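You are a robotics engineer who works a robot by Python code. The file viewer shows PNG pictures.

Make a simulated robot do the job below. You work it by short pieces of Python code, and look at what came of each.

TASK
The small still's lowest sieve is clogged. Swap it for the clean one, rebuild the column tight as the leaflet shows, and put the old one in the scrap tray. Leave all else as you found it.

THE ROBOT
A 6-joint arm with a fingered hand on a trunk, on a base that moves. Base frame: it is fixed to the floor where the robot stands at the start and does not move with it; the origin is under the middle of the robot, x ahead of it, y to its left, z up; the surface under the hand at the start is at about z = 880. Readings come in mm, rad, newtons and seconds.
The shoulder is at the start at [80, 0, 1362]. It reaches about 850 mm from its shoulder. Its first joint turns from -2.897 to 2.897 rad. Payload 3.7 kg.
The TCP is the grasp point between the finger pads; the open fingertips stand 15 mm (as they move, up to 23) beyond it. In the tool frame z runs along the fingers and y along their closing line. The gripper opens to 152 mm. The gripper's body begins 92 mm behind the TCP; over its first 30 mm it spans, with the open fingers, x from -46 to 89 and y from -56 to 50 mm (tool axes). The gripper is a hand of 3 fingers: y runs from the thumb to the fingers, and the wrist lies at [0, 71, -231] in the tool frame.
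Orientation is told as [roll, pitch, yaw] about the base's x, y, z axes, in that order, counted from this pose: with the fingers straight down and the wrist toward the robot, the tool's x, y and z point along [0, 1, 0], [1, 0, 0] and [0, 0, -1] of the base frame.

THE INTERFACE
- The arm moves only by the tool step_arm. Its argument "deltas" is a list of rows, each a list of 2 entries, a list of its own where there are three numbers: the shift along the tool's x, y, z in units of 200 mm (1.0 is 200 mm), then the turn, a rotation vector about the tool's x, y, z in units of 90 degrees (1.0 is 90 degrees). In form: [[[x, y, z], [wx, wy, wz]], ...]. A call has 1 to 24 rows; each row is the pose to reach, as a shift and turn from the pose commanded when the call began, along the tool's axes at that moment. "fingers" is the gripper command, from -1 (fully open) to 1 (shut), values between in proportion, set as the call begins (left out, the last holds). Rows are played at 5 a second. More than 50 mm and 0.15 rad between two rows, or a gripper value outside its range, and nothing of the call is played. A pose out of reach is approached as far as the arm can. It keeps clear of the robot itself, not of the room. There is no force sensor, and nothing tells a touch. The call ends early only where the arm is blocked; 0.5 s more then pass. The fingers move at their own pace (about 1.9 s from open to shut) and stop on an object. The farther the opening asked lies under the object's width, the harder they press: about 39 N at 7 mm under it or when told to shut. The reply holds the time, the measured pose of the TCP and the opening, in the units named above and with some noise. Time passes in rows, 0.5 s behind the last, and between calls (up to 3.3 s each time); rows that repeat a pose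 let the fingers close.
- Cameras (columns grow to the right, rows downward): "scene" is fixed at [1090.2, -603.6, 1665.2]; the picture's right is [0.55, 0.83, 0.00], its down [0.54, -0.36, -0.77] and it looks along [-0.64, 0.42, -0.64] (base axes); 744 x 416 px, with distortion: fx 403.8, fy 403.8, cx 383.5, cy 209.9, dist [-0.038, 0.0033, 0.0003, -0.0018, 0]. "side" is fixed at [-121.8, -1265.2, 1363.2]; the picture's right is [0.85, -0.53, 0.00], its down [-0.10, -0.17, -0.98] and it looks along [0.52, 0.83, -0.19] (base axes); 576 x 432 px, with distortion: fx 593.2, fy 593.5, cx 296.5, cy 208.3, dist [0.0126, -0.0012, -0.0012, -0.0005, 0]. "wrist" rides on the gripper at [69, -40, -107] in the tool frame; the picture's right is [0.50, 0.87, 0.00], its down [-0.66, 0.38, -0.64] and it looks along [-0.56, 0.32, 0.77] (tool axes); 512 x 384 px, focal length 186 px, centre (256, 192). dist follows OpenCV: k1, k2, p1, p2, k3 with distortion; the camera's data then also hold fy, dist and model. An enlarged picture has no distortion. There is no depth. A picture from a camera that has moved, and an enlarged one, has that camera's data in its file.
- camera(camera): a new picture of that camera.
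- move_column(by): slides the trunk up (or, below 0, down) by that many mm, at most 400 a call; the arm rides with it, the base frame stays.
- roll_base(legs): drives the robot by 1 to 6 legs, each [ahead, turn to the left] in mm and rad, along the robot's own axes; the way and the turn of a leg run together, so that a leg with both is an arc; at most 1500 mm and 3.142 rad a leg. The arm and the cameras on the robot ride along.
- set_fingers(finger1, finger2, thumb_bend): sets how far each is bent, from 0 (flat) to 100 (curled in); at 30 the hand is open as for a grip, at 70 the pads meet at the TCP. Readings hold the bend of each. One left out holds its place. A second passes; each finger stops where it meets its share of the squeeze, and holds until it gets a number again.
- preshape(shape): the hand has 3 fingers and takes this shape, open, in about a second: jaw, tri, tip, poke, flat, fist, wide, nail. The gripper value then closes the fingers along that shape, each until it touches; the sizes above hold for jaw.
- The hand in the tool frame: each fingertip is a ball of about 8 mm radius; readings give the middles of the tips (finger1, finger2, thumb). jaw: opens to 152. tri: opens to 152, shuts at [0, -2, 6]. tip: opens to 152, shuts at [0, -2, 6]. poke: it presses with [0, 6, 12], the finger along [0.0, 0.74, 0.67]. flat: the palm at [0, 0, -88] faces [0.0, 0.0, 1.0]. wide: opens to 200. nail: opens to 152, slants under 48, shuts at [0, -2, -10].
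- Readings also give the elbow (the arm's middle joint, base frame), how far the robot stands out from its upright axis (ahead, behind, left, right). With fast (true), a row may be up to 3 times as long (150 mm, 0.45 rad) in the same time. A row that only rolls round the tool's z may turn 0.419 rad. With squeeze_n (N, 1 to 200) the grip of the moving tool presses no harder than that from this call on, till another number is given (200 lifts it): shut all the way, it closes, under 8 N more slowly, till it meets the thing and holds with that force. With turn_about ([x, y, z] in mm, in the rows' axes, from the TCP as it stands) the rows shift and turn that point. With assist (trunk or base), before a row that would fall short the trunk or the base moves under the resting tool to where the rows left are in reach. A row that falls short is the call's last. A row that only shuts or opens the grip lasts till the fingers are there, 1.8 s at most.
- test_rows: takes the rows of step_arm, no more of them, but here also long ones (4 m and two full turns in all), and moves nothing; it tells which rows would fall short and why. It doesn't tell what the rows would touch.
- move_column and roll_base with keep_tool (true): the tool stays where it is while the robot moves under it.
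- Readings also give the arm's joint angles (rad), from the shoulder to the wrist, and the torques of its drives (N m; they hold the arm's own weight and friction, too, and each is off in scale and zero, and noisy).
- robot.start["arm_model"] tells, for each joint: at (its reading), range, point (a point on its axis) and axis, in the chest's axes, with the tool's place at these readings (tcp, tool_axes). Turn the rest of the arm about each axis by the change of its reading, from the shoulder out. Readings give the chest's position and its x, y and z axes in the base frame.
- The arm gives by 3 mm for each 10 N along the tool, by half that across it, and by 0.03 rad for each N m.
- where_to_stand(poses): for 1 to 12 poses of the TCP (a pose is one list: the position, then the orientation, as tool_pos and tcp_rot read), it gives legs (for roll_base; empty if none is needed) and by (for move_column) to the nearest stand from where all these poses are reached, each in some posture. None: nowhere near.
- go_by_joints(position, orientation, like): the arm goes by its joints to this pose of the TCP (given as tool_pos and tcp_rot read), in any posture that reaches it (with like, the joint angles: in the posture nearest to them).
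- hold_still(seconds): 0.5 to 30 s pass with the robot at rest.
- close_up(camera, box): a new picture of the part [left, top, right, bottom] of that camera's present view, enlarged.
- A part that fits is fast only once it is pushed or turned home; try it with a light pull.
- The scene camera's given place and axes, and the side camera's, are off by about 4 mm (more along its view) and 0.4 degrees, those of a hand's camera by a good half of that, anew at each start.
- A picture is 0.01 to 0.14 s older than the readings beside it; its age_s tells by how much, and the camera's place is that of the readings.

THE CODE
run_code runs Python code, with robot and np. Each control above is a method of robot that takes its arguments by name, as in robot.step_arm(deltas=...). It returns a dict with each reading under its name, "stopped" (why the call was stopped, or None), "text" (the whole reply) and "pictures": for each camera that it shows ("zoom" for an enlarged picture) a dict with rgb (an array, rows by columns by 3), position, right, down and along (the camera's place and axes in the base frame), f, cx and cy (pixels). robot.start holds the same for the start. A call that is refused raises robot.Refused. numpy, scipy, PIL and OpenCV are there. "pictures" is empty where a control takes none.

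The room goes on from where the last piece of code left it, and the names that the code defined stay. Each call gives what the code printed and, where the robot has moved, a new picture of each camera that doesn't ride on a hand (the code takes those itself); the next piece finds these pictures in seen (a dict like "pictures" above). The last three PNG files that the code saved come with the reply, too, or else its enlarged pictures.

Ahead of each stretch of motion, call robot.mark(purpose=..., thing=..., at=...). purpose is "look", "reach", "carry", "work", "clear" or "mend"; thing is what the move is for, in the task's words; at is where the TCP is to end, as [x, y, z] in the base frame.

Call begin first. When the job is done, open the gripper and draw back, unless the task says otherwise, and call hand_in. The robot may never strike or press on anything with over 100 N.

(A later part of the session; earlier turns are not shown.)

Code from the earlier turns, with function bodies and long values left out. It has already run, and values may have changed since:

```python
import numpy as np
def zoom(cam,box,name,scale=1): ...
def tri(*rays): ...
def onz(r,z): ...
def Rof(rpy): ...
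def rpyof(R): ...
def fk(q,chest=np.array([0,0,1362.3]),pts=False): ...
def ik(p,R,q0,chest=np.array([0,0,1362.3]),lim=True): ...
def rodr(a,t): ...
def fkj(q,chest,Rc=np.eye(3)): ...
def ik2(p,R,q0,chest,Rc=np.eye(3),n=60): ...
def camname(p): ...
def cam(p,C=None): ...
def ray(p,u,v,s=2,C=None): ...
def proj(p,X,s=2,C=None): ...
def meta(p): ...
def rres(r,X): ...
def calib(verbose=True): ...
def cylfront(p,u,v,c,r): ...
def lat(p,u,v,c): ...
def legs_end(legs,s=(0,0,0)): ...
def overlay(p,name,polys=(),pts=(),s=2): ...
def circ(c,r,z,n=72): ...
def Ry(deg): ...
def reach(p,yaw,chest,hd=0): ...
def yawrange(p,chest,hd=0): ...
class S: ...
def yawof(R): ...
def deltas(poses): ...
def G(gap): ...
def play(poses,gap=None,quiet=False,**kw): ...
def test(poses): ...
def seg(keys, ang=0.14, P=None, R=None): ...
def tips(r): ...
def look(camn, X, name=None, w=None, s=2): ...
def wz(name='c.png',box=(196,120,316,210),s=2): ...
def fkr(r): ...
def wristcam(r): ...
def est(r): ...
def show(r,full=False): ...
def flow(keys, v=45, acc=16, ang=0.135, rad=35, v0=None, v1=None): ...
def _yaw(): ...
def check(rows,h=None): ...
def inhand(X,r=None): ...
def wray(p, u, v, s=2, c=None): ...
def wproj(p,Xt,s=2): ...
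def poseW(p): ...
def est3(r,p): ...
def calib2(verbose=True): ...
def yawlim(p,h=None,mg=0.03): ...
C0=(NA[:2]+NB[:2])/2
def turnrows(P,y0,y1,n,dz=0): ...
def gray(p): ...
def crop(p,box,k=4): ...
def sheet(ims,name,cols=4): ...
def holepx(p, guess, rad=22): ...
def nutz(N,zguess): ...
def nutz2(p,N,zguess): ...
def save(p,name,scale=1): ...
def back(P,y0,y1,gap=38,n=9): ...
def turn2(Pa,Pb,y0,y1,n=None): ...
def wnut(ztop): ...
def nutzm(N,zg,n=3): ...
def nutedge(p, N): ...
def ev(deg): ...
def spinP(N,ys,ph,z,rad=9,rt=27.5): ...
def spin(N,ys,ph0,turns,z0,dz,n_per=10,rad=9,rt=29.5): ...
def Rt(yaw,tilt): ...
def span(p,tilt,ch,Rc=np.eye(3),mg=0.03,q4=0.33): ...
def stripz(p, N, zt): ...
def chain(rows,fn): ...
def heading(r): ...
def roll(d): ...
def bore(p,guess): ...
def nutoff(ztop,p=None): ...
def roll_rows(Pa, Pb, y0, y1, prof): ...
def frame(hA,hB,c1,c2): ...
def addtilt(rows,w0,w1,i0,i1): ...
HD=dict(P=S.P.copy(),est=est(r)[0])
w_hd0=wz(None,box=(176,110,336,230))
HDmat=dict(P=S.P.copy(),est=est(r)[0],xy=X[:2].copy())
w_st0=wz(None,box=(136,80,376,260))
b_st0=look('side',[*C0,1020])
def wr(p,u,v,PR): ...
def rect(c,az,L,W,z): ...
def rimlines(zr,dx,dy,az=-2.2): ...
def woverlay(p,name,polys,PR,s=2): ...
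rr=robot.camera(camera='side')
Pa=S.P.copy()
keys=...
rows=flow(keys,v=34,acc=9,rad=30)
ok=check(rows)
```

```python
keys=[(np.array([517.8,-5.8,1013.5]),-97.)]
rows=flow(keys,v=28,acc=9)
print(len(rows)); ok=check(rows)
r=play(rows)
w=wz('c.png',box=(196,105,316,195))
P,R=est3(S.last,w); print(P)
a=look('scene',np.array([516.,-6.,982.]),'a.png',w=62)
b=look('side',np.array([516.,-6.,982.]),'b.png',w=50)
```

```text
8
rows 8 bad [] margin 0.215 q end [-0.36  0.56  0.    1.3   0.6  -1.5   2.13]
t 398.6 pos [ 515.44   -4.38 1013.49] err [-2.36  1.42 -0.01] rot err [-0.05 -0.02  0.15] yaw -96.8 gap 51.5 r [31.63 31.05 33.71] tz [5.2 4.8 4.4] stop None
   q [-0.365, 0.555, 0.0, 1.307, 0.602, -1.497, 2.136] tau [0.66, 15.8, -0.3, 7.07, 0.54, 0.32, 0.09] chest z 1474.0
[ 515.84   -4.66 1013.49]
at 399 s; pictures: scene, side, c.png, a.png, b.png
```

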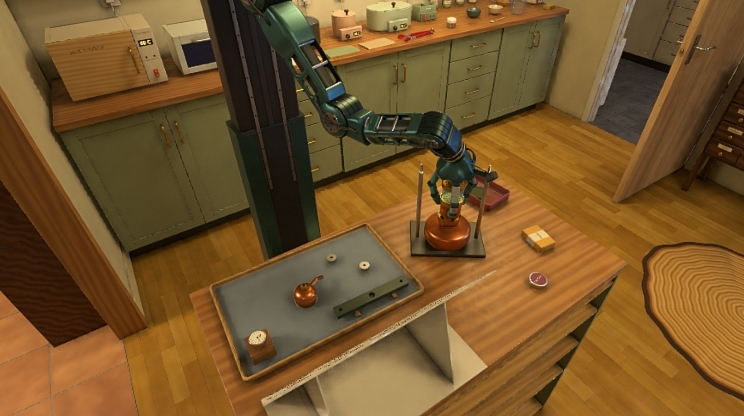

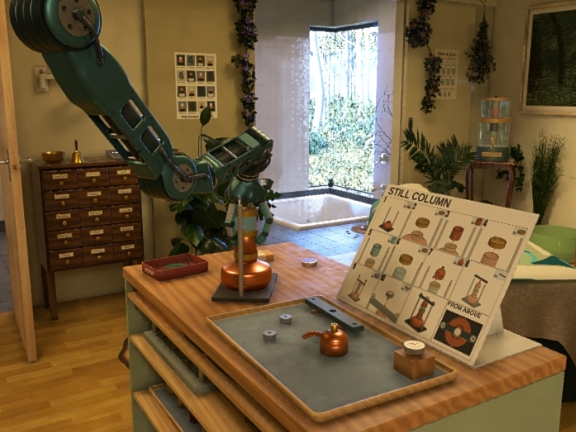

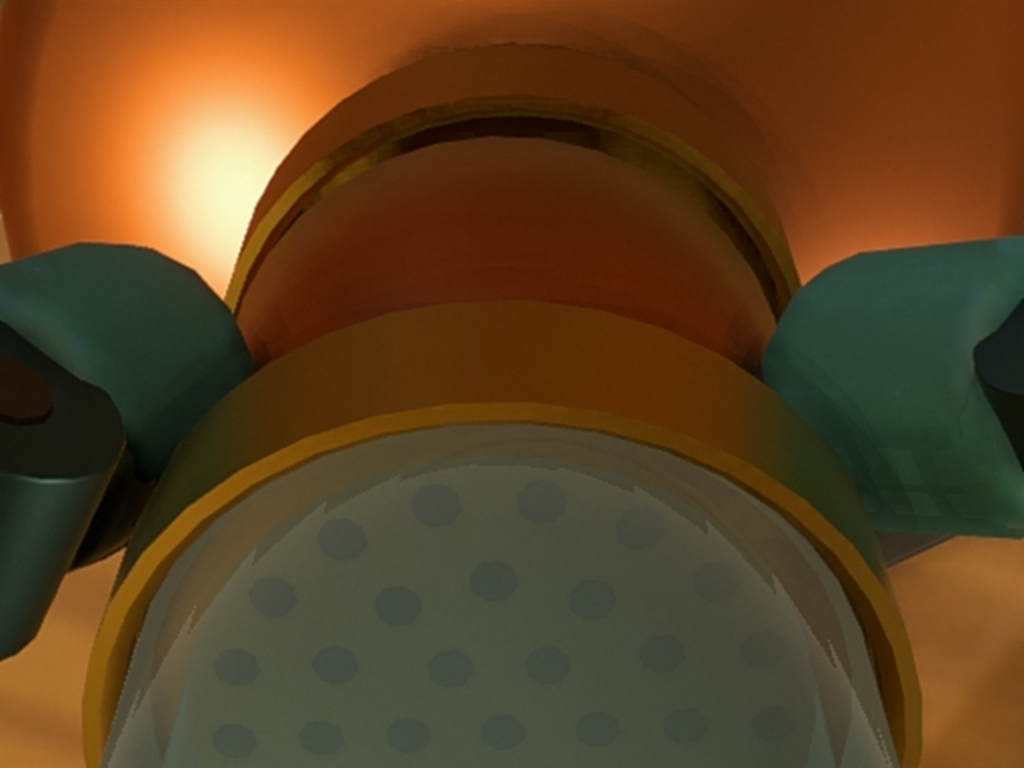

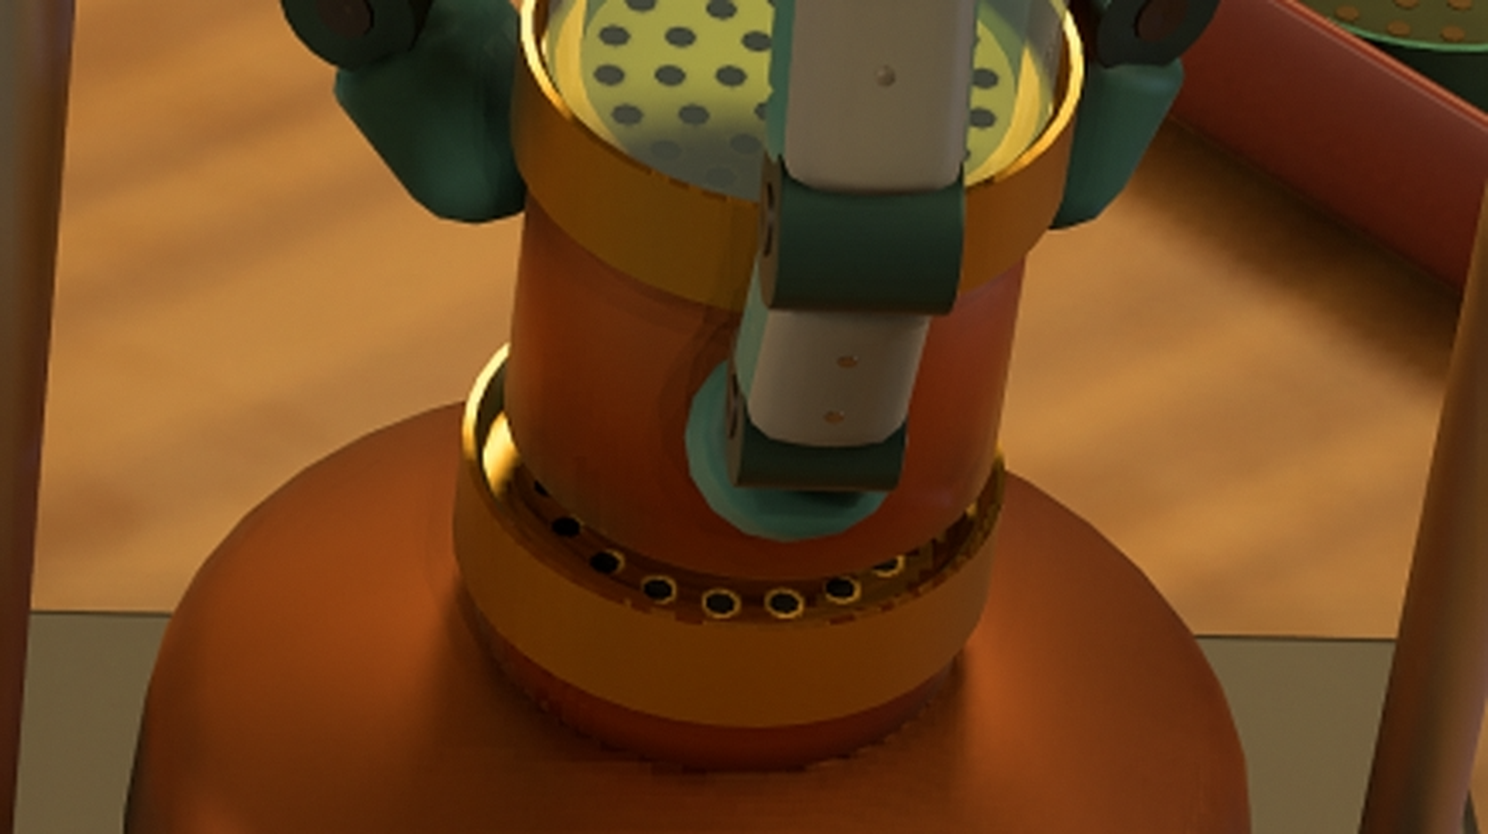

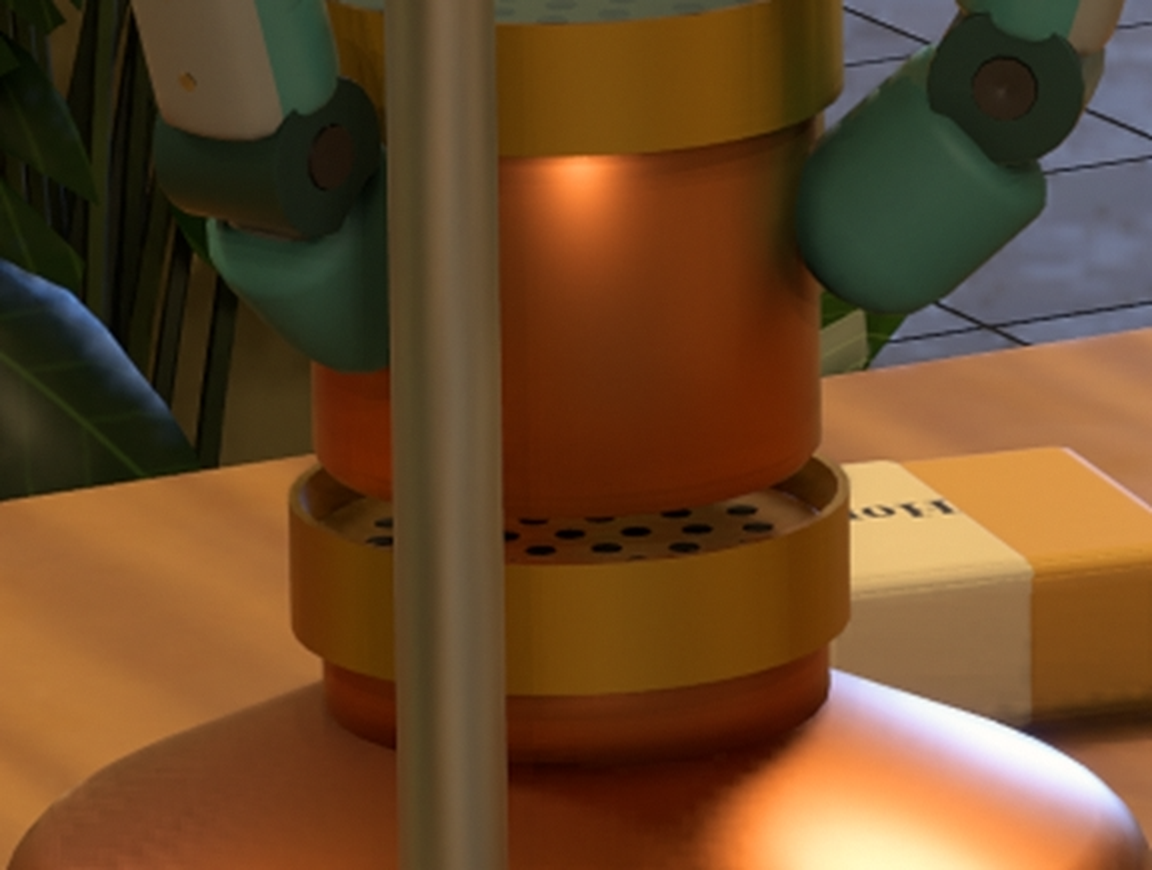

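```python
def axis_from(meas):
    # meas: list of (pic,u,v,signed radius) silhouette points of a vertical cylinder ; solve centre xy (+radius)
    A=[];B=[]
    for p,u,v,sg in meas:
        o,d=ray(p,u,v); n=np.array([d[1],-d[0]]); n/=np.linalg.norm(n)   # right-hand normal
        A.append([n[0],n[1],sg]); B.append(n@o[:2])
    x,res,_,_=np.linalg.lstsq(np.array(A),np.array(B),rcond=None)
    return x, np.array(A)@x-np.array(B)
print('tube',axis_from([(b,313,440,-1),(b,821,430,1),(a,511,330,-1),(a,1013,340,1)]))
print('sieve',axis_from([(b,290,560,-1),(b,850,550,1),(a,457,480,-1),(a,999,520,1)]))
def edges(p,v,u0,u1,s=2):
    g=p['rgb'].astype(float); row=g[int(v/s)-1:int(v/s)+2].mean(0)
    d=np.linalg.norm(np.diff(row,axis=0),axis=1); i0,i1=int(u0/s),int(u1/s)
    k=i0+np.argmax(d[i0:i1]); ww=d[k-2:k+3]-d[k-2:k+3].min(); return s*((np.arange(k-2,k+3)*ww).sum()/ww.sum()+1.0)
m1=[(b,edges(b,420,300,325),420,-1),(b,edges(b,410,810,835),410,1),(a,edges(a,300,500,530),300,-1),(a,edges(a,340,1000,1030),340,1)]
m2=[(b,edges(b,570,280,300),570,-1),(b,edges(b,540,840,862),540,1),(a,edges(a,490,445,466),490,-1),(a,edges(a,520,985,1012),520,1)]
print([round(m[1],1) for m in m1+m2])
t_,_=axis_from(m1); s_,_=axis_from(m2); print(axis_from(m1),axis_from(m2))
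for pic,nm in ((a,'a.png'),(b,'b.png')):
    overlay(pic,nm,polys=[(circ(t_[:2],t_[2],980.5),'cyan'),(circ(s_[:2],s_[2],976.3),'lime'),(circ(s_[:2],s_[2],962.2),'lime')])
woverlay(w,'c.png',[(circ(t_[:2],t_[2],980.5),'cyan'),(circ(s_[:2],s_[2],976.3),'lime'),(circ(s_[:2],s_[2],962.2),'lime')],(P,R))
```

```text
tube (array([515.77,  -4.55,  26.94]), array([-0.02,  0.02,  0.02, -0.02]))
sieve (array([515.27,  -5.84,  29.72]), array([-0.01,  0.02,  0.01, -0.01]))
[np.float64(311.9), np.float64(821.0), np.float64(514.3), np.float64(1013.0), np.float64(289.8), np.float64(850.0), np.float64(455.8), np.float64(996.4)]
(array([515.74,  -4.54,  26.97]), array([ 0.  , -0.01, -0.  ,  0.  ])) (array([515.19,  -5.97,  29.66]), array([ 0.06, -0.07, -0.06,  0.06]))
at 399 s; pictures: a.png, b.png, c.png
```

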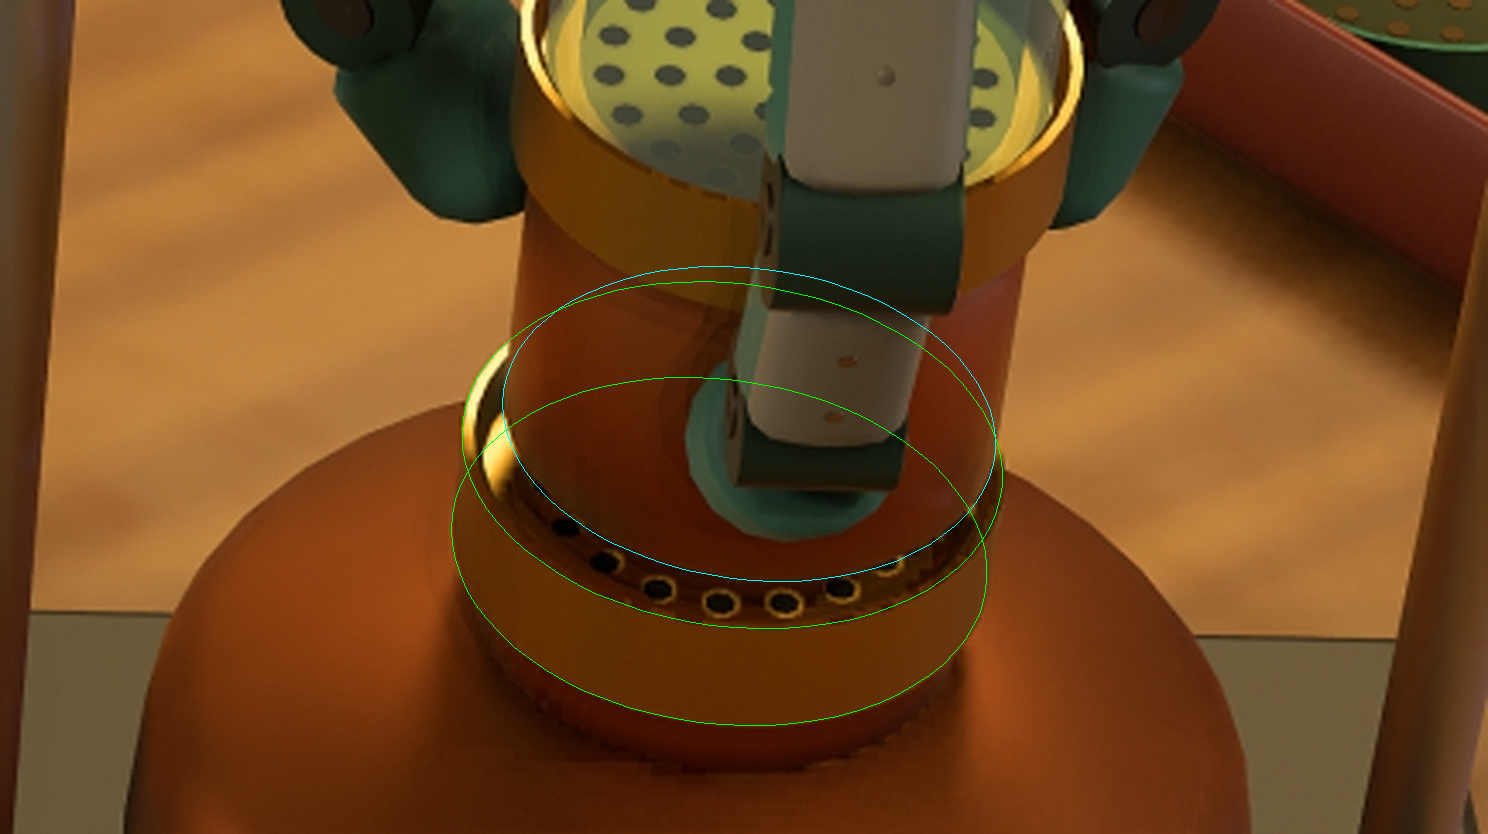

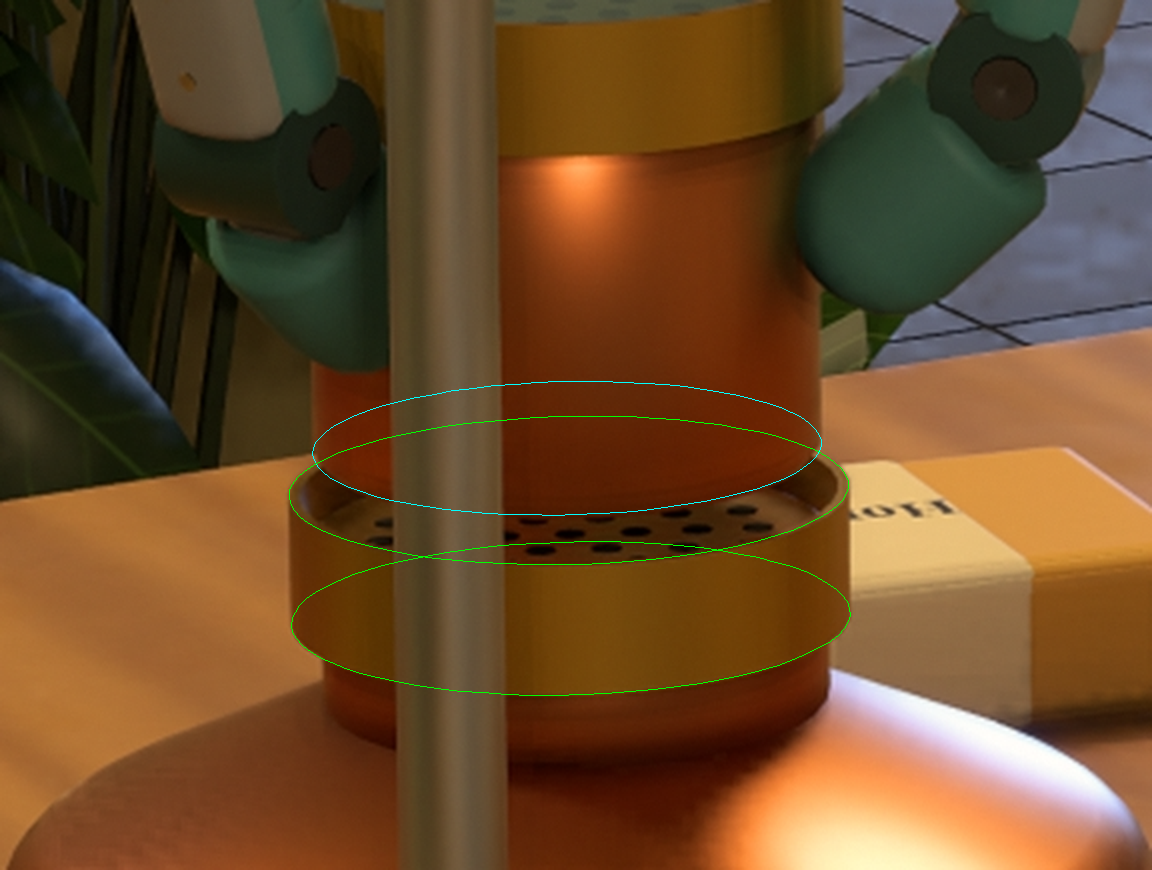

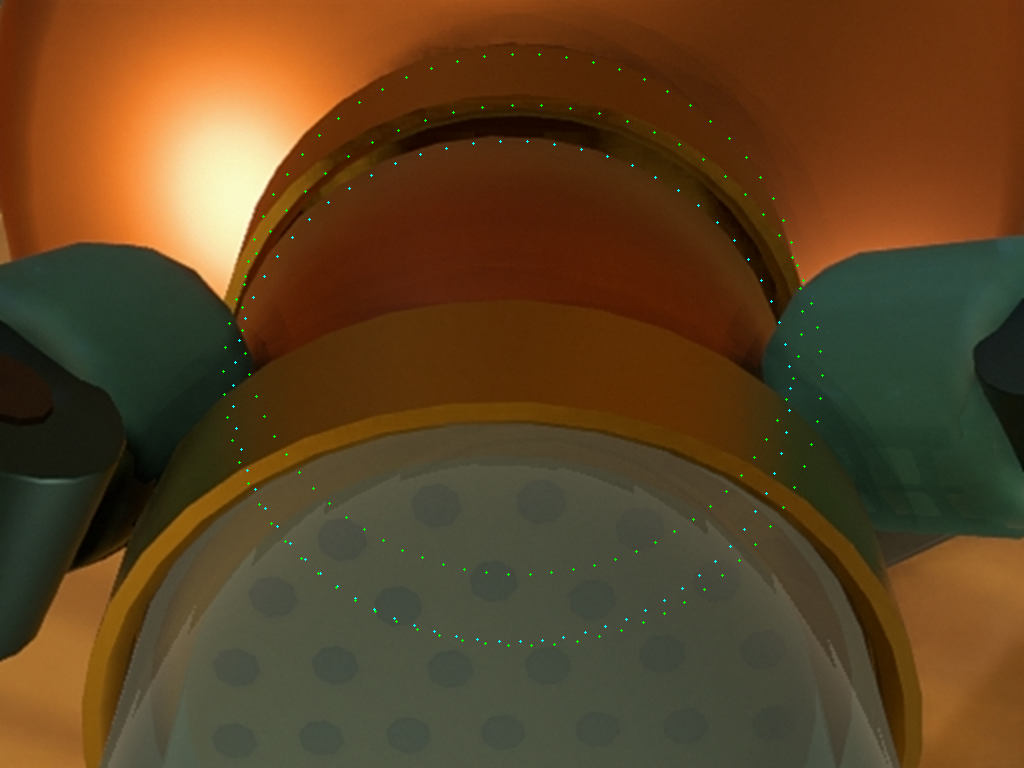

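```python
P0_=S.P.copy()
r=play([(P0_+np.array([-0.3,-1.5,-2.8]),S.R)])
a=look('scene',np.array([516.,-6.,982.]),'a.png',w=62)
b=look('side',np.array([516.,-6.,982.]),'b.png',w=50)
m1=[(b,edges(b,420,300,330),420,-1),(b,edges(b,410,808,835),410,1),(a,edges(a,300,490,530),300,-1),(a,edges(a,340,990,1030),340,1)]
m2=[(b,edges(b,570,280,300),570,-1),(b,edges(b,540,840,862),540,1),(a,edges(a,490,445,466),490,-1),(a,edges(a,520,985,1012),520,1)]
print([round(m[1],1) for m in m1+m2])
print(axis_from(m1),axis_from(m2))
```

```text
t 399.3 pos [ 515.17   -6.71 1011.82] err [-2.33  0.59  1.12] rot err [0.02 0.03 0.21] yaw -96.8 gap 51.2 r [31.63 31.05 33.71] tz [5.2 4.8 4.4] stop None
   q [-0.361, 0.552, 0.0, 1.306, 0.606, -1.496, 2.129] tau [1.22, 16.77, -0.75, 6.58, 0.6, 0.48, 0.09] chest z 1474.0
[np.float64(321.0), np.float64(830.5), np.float64(500.4), np.float64(1000.4), np.float64(289.8), np.float64(850.1), np.float64(455.9), np.float64(997.3)]
(array([515.8 ,  -6.63,  26.98]), array([-0.02,  0.02,  0.02, -0.02])) (array([515.22,  -5.92,  29.68]), array([ 0.04, -0.05, -0.05,  0.04]))
at 399 s; pictures: scene, side, a.png, b.png
```

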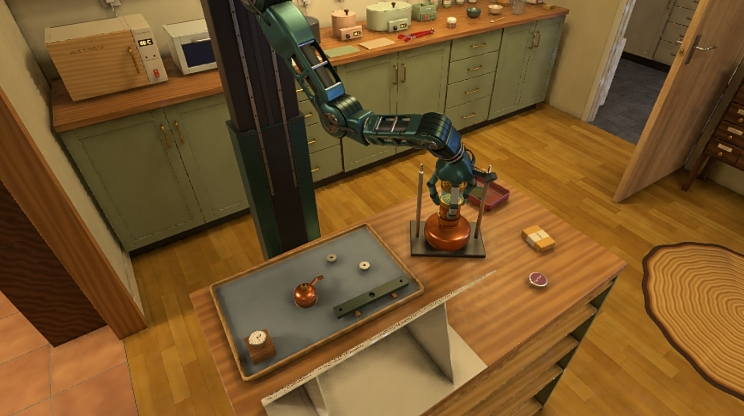

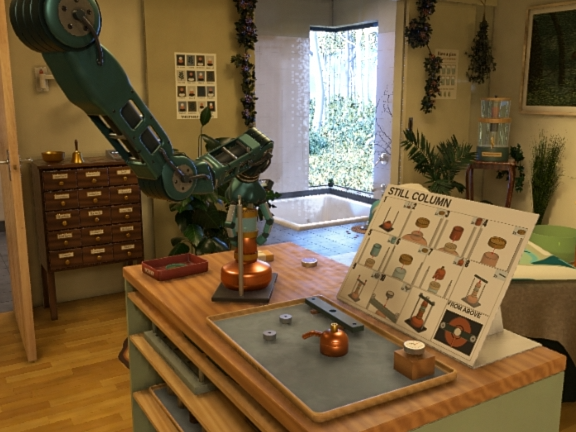

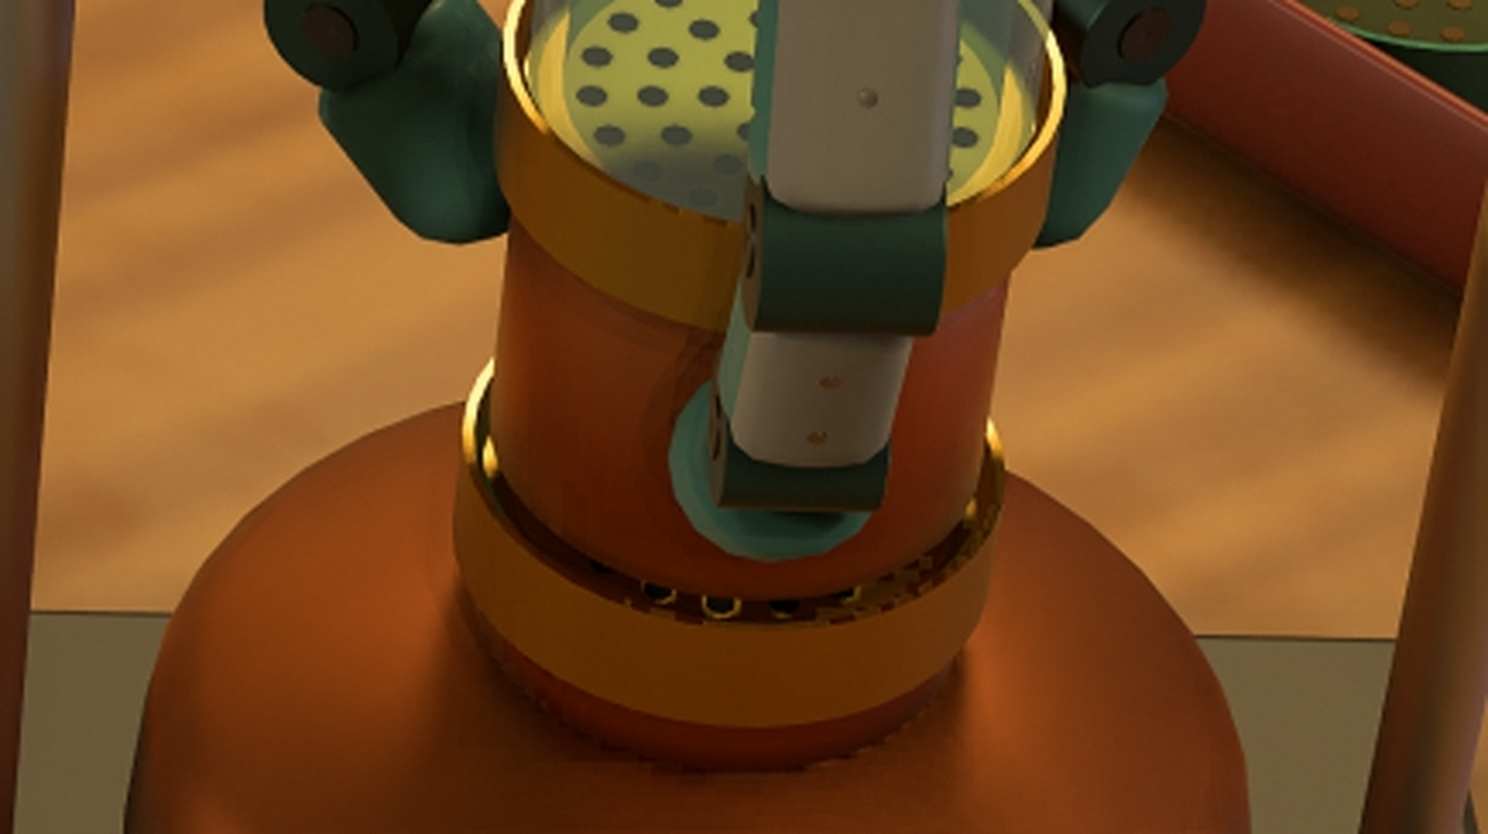

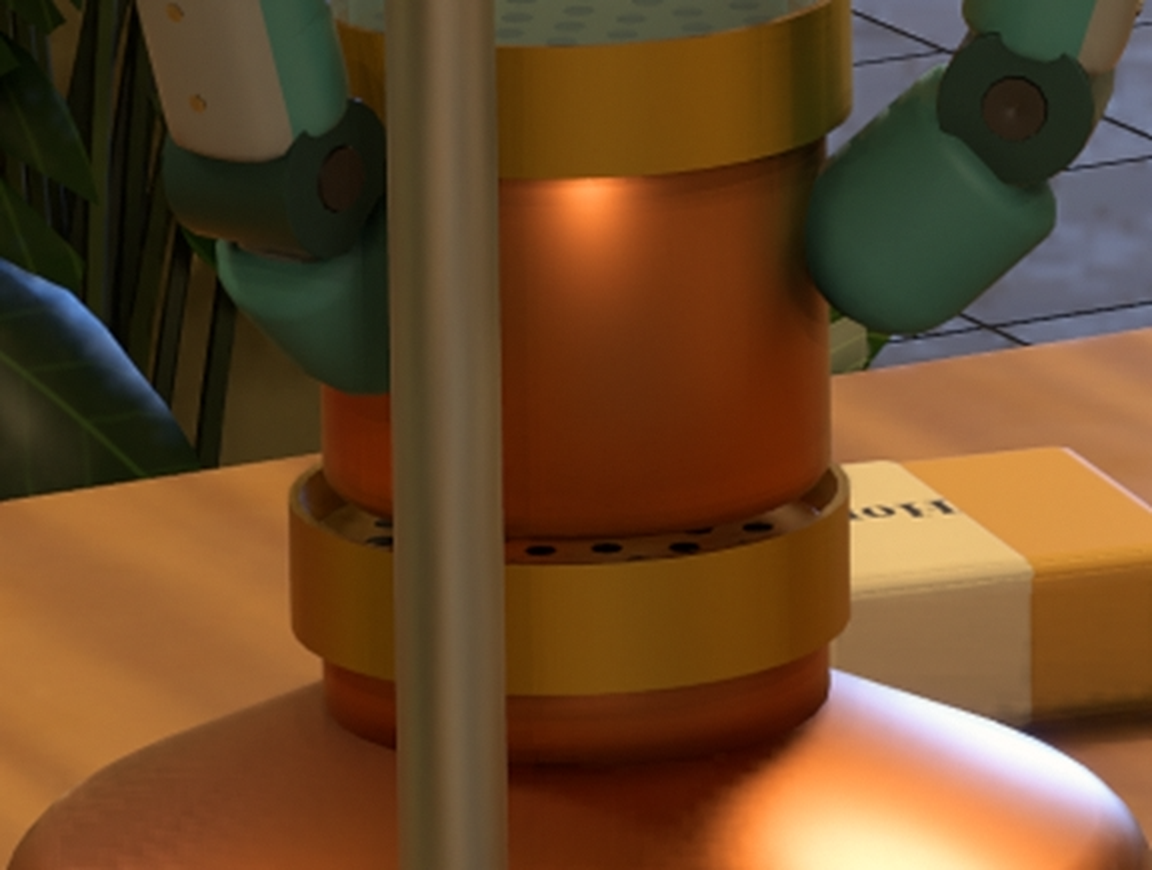

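```python
P0_=S.P.copy()
r=play([(P0_+np.array([-0.3,0.2,-2.5]),S.R),(P0_+np.array([-0.3,0.2,-5.5]),S.R),(P0_+np.array([-0.3,0.2,-8.0]),S.R)])
a=look('scene',np.array([516.,-6.,1015.]),None,w=130)
b=look('side',np.array([516.,-6.,1015.]),None,w=95)
for pic,nm in ((a,'a.png'),(b,'b.png')):
    overlay(pic,nm,polys=[(circ(C0[:2],29.7,z),'cyan') for z in (962.2,976.3,1011.5,1025.4,1060.3,1074.3)])
```

```text
t 400.5 pos [ 515.38   -7.69 1005.74] err [-1.82 -0.59  3.04] rot err [-0.02  0.04  0.14] yaw -96.9 gap 51.2 r [31.63 31.05 33.71] tz [5.2 4.8 4.4] stop None
   q [-0.361, 0.55, 0.0, 1.281, 0.606, -1.475, 2.117] tau [0.96, 14.9, -0.66, 6.54, 0.36, 0.43, 0.15] chest z 1475.2
at 400 s; pictures: scene, side, a.png, b.png
```

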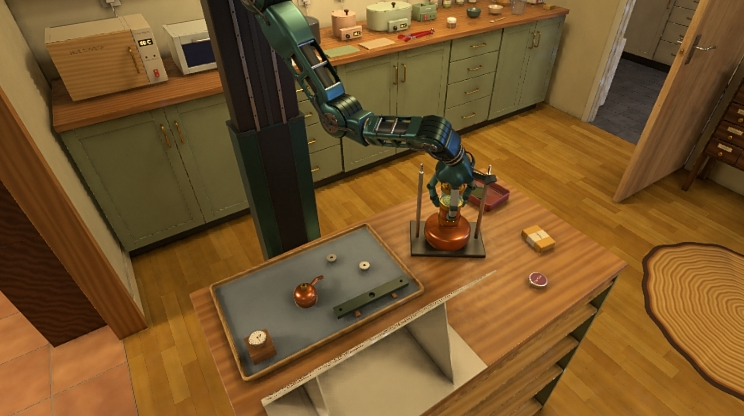

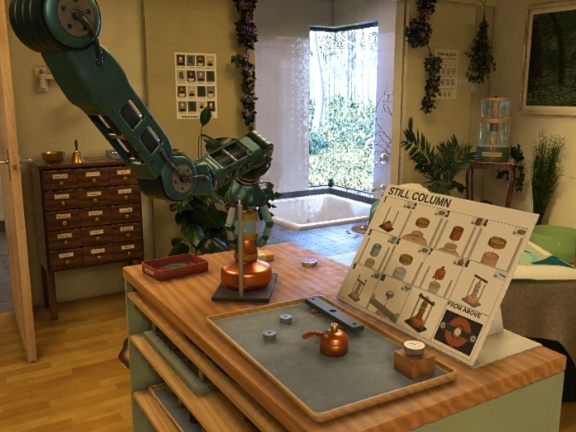

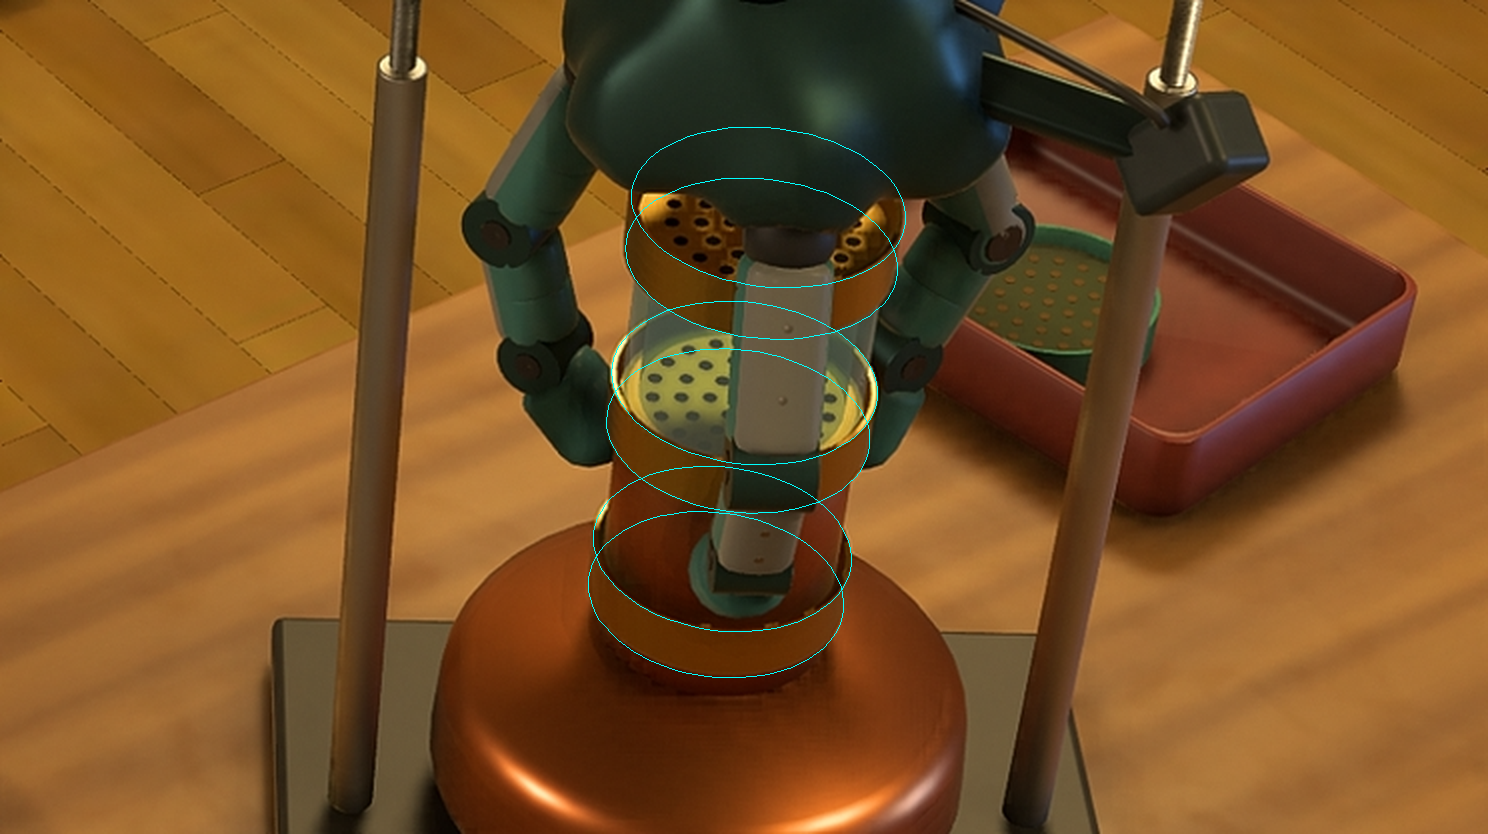

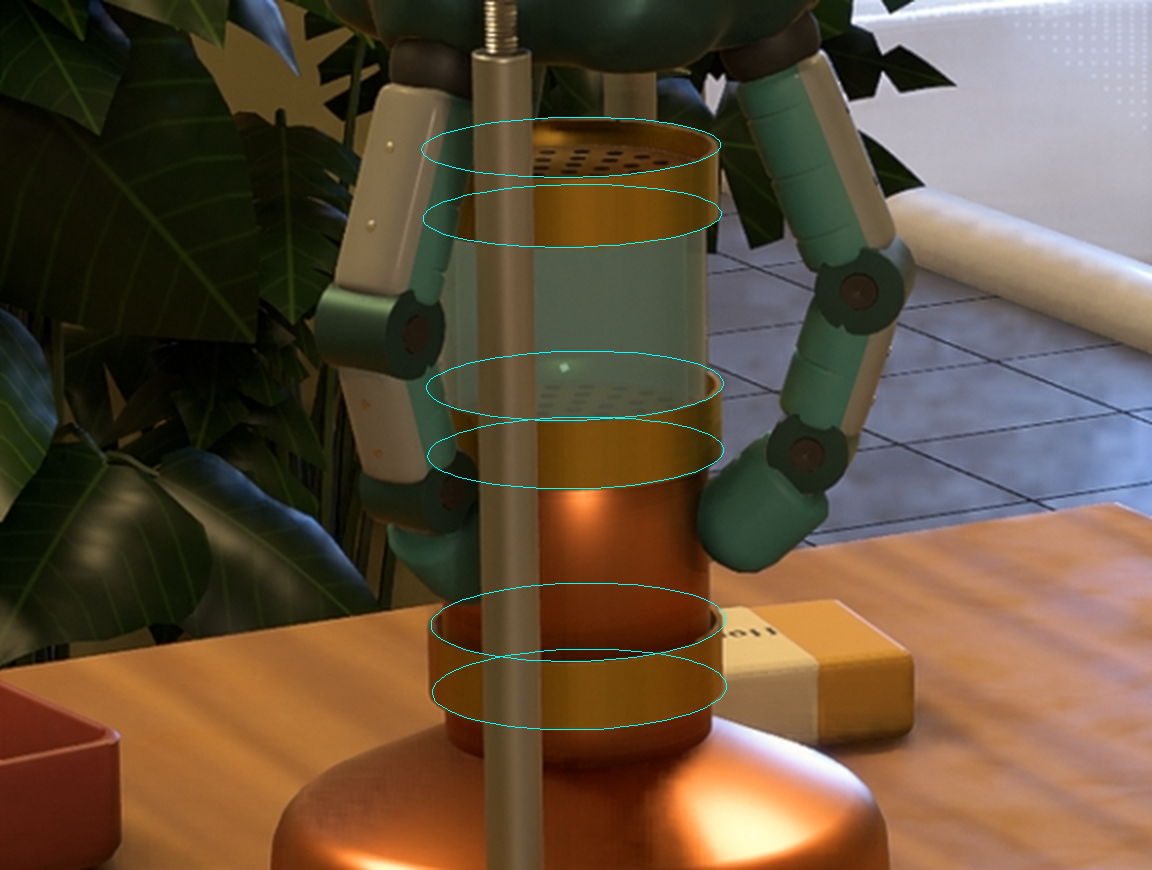

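```python
print(HDmat,HD)
ST1={'P':S.P.copy()}
a=look('scene',np.array([480.,-405.,915.]),'a.png',w=80)
b=look('side',np.array([480.,-405.,915.]),'b.png',w=70)
save(w_hd0,'c.png')
```

```text
{'P': array([ 485.  , -420.  ,  907.62]), 'est': array([ 486.38, -420.95,  908.43]), 'xy': array([ 488.25, -418.95])} {'P': array([ 514.96,   -5.96, 1092.72]), 'est': array([ 515.61,   -6.98, 1094.04])}
at 400 s; pictures: a.png, b.png, c.png
```

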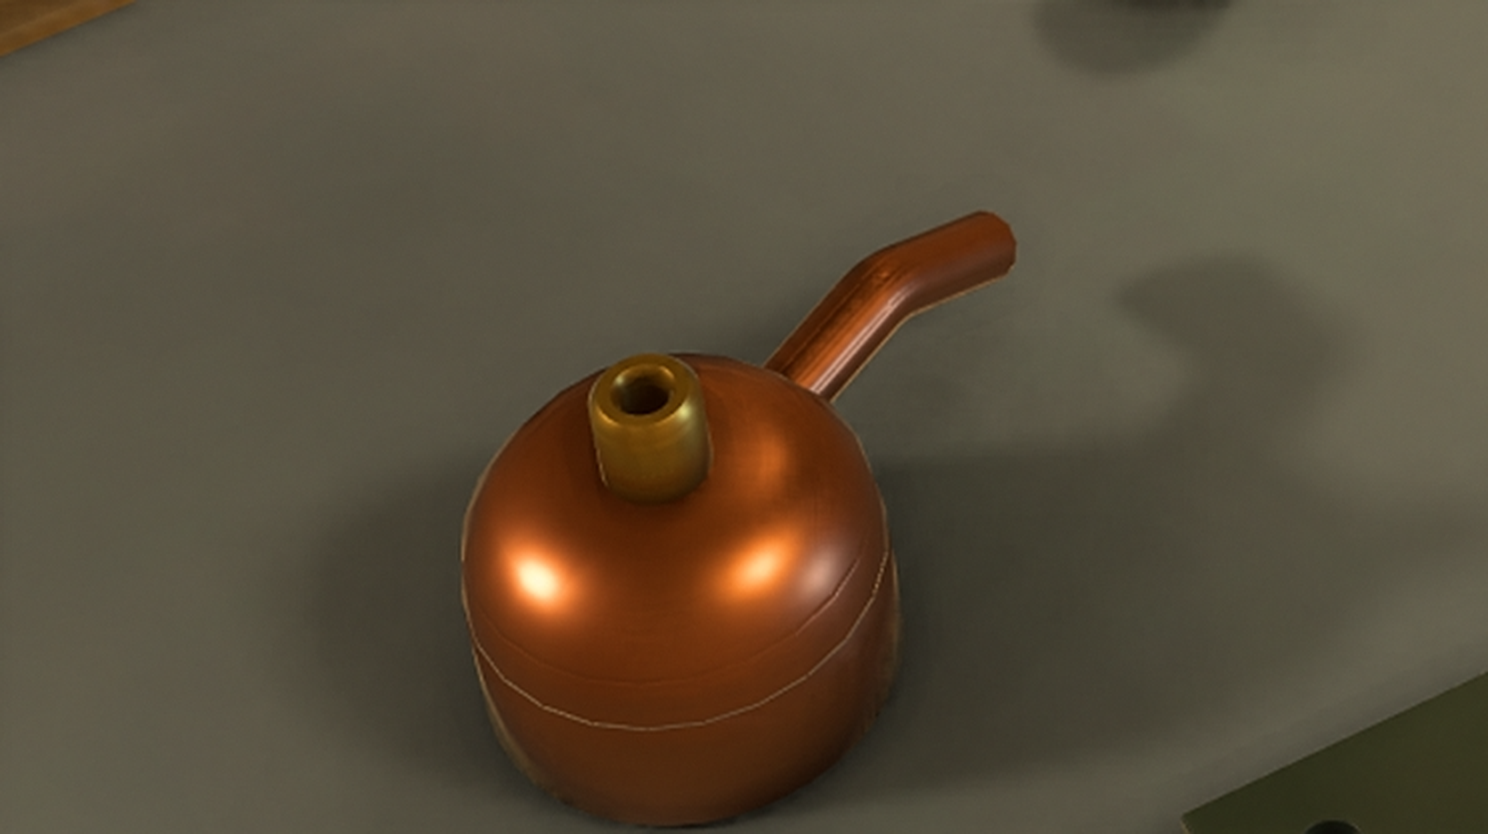

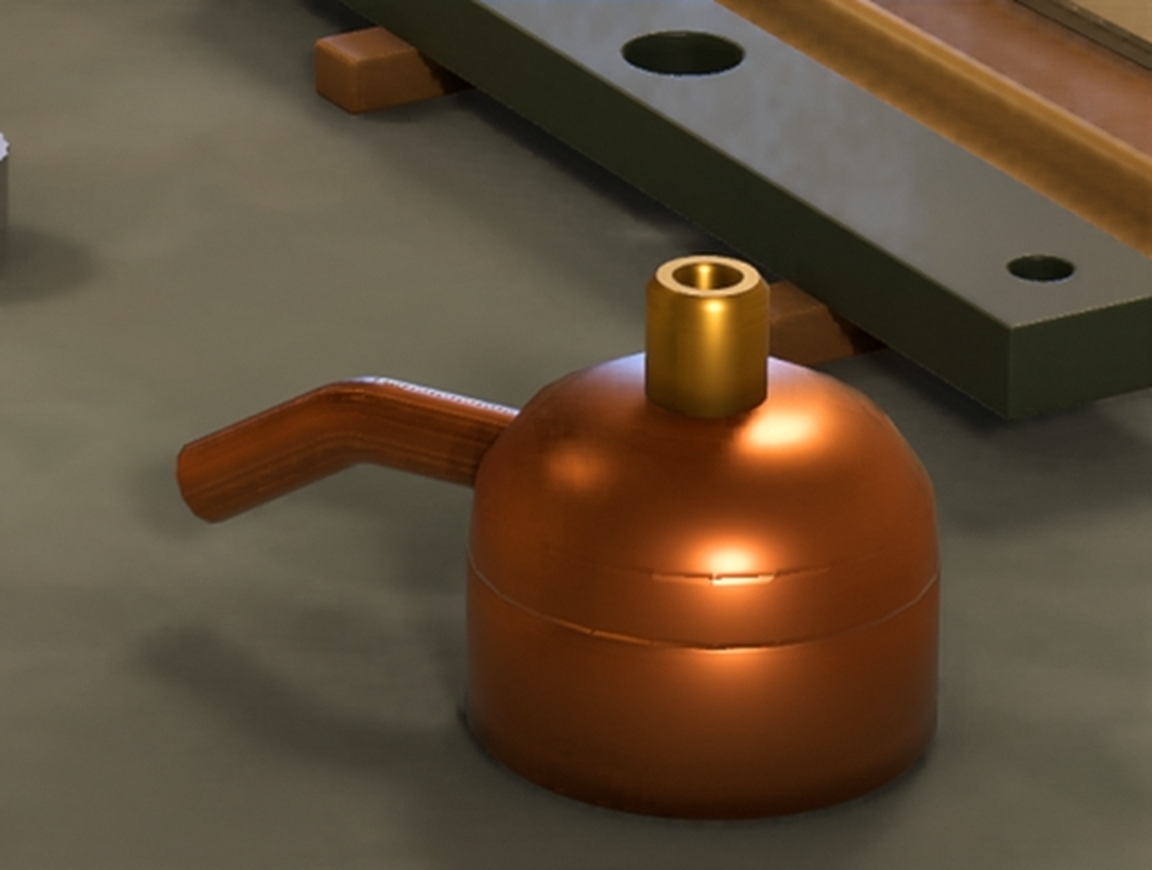

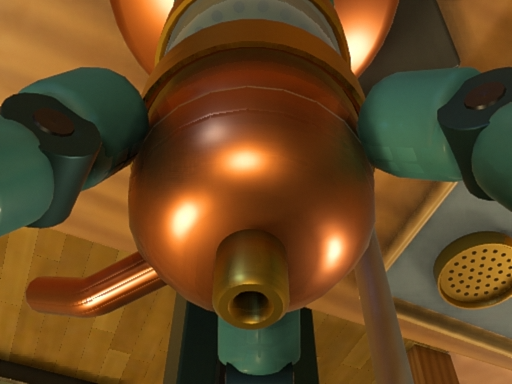

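```python
Hb=tri(ray(a,643,389),ray(b,707,275)); print(Hb)
Hs=tri(ray(a,1000,240),ray(b,194,485)); print(Hs)
print('spout az',np.degrees(np.arctan2(*(Hs[0]-Hb[0])[[1,0]])))
Hk=tri(ray(a,890,283),ray(b,358,420)); print(Hk,'az',np.degrees(np.arctan2(*(Hk[0]-Hb[0])[[1,0]])))
for p in [(488,-419,909),(488,-419,960),(488,-419,1000),(495,-330,1080)]:
    print(p,yawlim(np.array(p,float)))
```

```text
(array([ 487.71, -419.56,  937.94]), [0.02, 0.02])
(array([ 457.46, -358.79,  897.29]), [0.34, 0.34])
spout az 116.46287540451075
(array([ 467.21, -378.54,  910.56]), [0.54, 0.54]) az 116.55697248686329
(488, -419, 909) (-195, -73)
(488, -419, 960) (-193, -85)
(488, -419, 1000) (-193, -101)
(495, -330, 1080) (-179, -117)
at 400 s; pictures: none, as the robot has not moved
```

```python
Pa=S.P.copy()
Ph=np.array([488.6,-419.3,908.6])
keys=[(np.array([Pa[0],Pa[1]+0.7,1125.]),-97.),(np.array([516.5,-6,1171.]),-99.),(np.array([509,-150,1169.]),-128.),(np.array([496,-300,1095.]),-131.),(np.array([Ph[0],Ph[1],1000.]),-125.),(Ph,-125.)]
rows=flow(keys,v=44,acc=14,rad=25)
print(len(rows)); ok=check(rows)
print([np.round(p,0).tolist() for p,_ in rows])
if ok and len(rows)<=24:
    robot.mark(purpose="clear",thing="copper tube",at=[float(Pa[0]),float(Pa[1]),1170.])
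    r=play([(S.P,S.R)],gap=78)
    if r['finger_gap']<74: r=play([(S.P,S.R)])
    robot.mark(purpose="reach",thing="head of the still",at=[float(v) for v in Ph])
    r=play(rows)
    w=wz('c.png',box=(176,110,336,230))
    print(est3(S.last,w))
    a=look('scene',np.array([516.,-6.,1030.]),'a.png',w=150)
    b=look('side',np.array([488.,-419.,915.]),'b.png',w=100)
```

```text
20
rows 20 bad [] margin 0.077 q end [ 0.55  0.46  0.    1.08  0.7  -1.5   1.6 ]
[[517.0, -7.0, 1011.0], [517.0, -7.0, 1033.0], [517.0, -7.0, 1069.0], [517.0, -6.0, 1112.0], [517.0, -7.0, 1155.0], [515.0, -38.0, 1171.0], [513.0, -76.0, 1170.0], [511.0, -114.0, 1170.0], [508.0, -154.0, 1165.0], [505.0, -193.0, 1148.0], [502.0, -232.0, 1129.0], [499.0, -271.0, 1109.0], [496.0, -308.0, 1088.0], [493.0, -342.0, 1062.0], [491.0, -376.0, 1035.0], [489.0, -408.0, 1007.0], [489.0, -419.0, 966.0], [489.0, -419.0, 933.0], [489.0, -419.0, 914.0], [489.0, -419.0, 909.0]]
t 401.9 pos [ 515.64   -7.83 1004.85] err [-1.56 -0.73  2.15] rot err [ 0.   -0.03  0.12] yaw -96.9 gap 77.8 r [47.44 46.72 46.9 ] tz [6.  6.5 5.8] stop None
   q [-0.361, 0.55, 0.0, 1.279, 0.606, -1.471, 2.115] tau [0.81, 14.03, -0.88, 6.09, 0.32, 0.29, 0.18] chest z 1475.2
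t 406.8 pos [ 488.61 -419.43  909.85] err [ 0.01 -0.13  1.25] rot err [-0.05  0.28  0.08] yaw -124.9 gap 77.1 r [47.44 46.72 46.9 ] tz [6.  6.5 5.8] stop None
   q [0.552, 0.457, 0.0, 1.082, 0.695, -1.504, 1.606] tau [1.13, 11.97, -0.59, 5.34, 0.51, 0.02, 0.12] chest z 1475.2
(array([ 488.79, -419.58,  910.13]), array([[ 0.82, -0.57, -0.  ],
       [-0.57, -0.82, -0.  ],
       [-0.  ,  0.  , -1.  ]]))
at 407 s; pictures: scene, side, c.png, a.png, b.png
```

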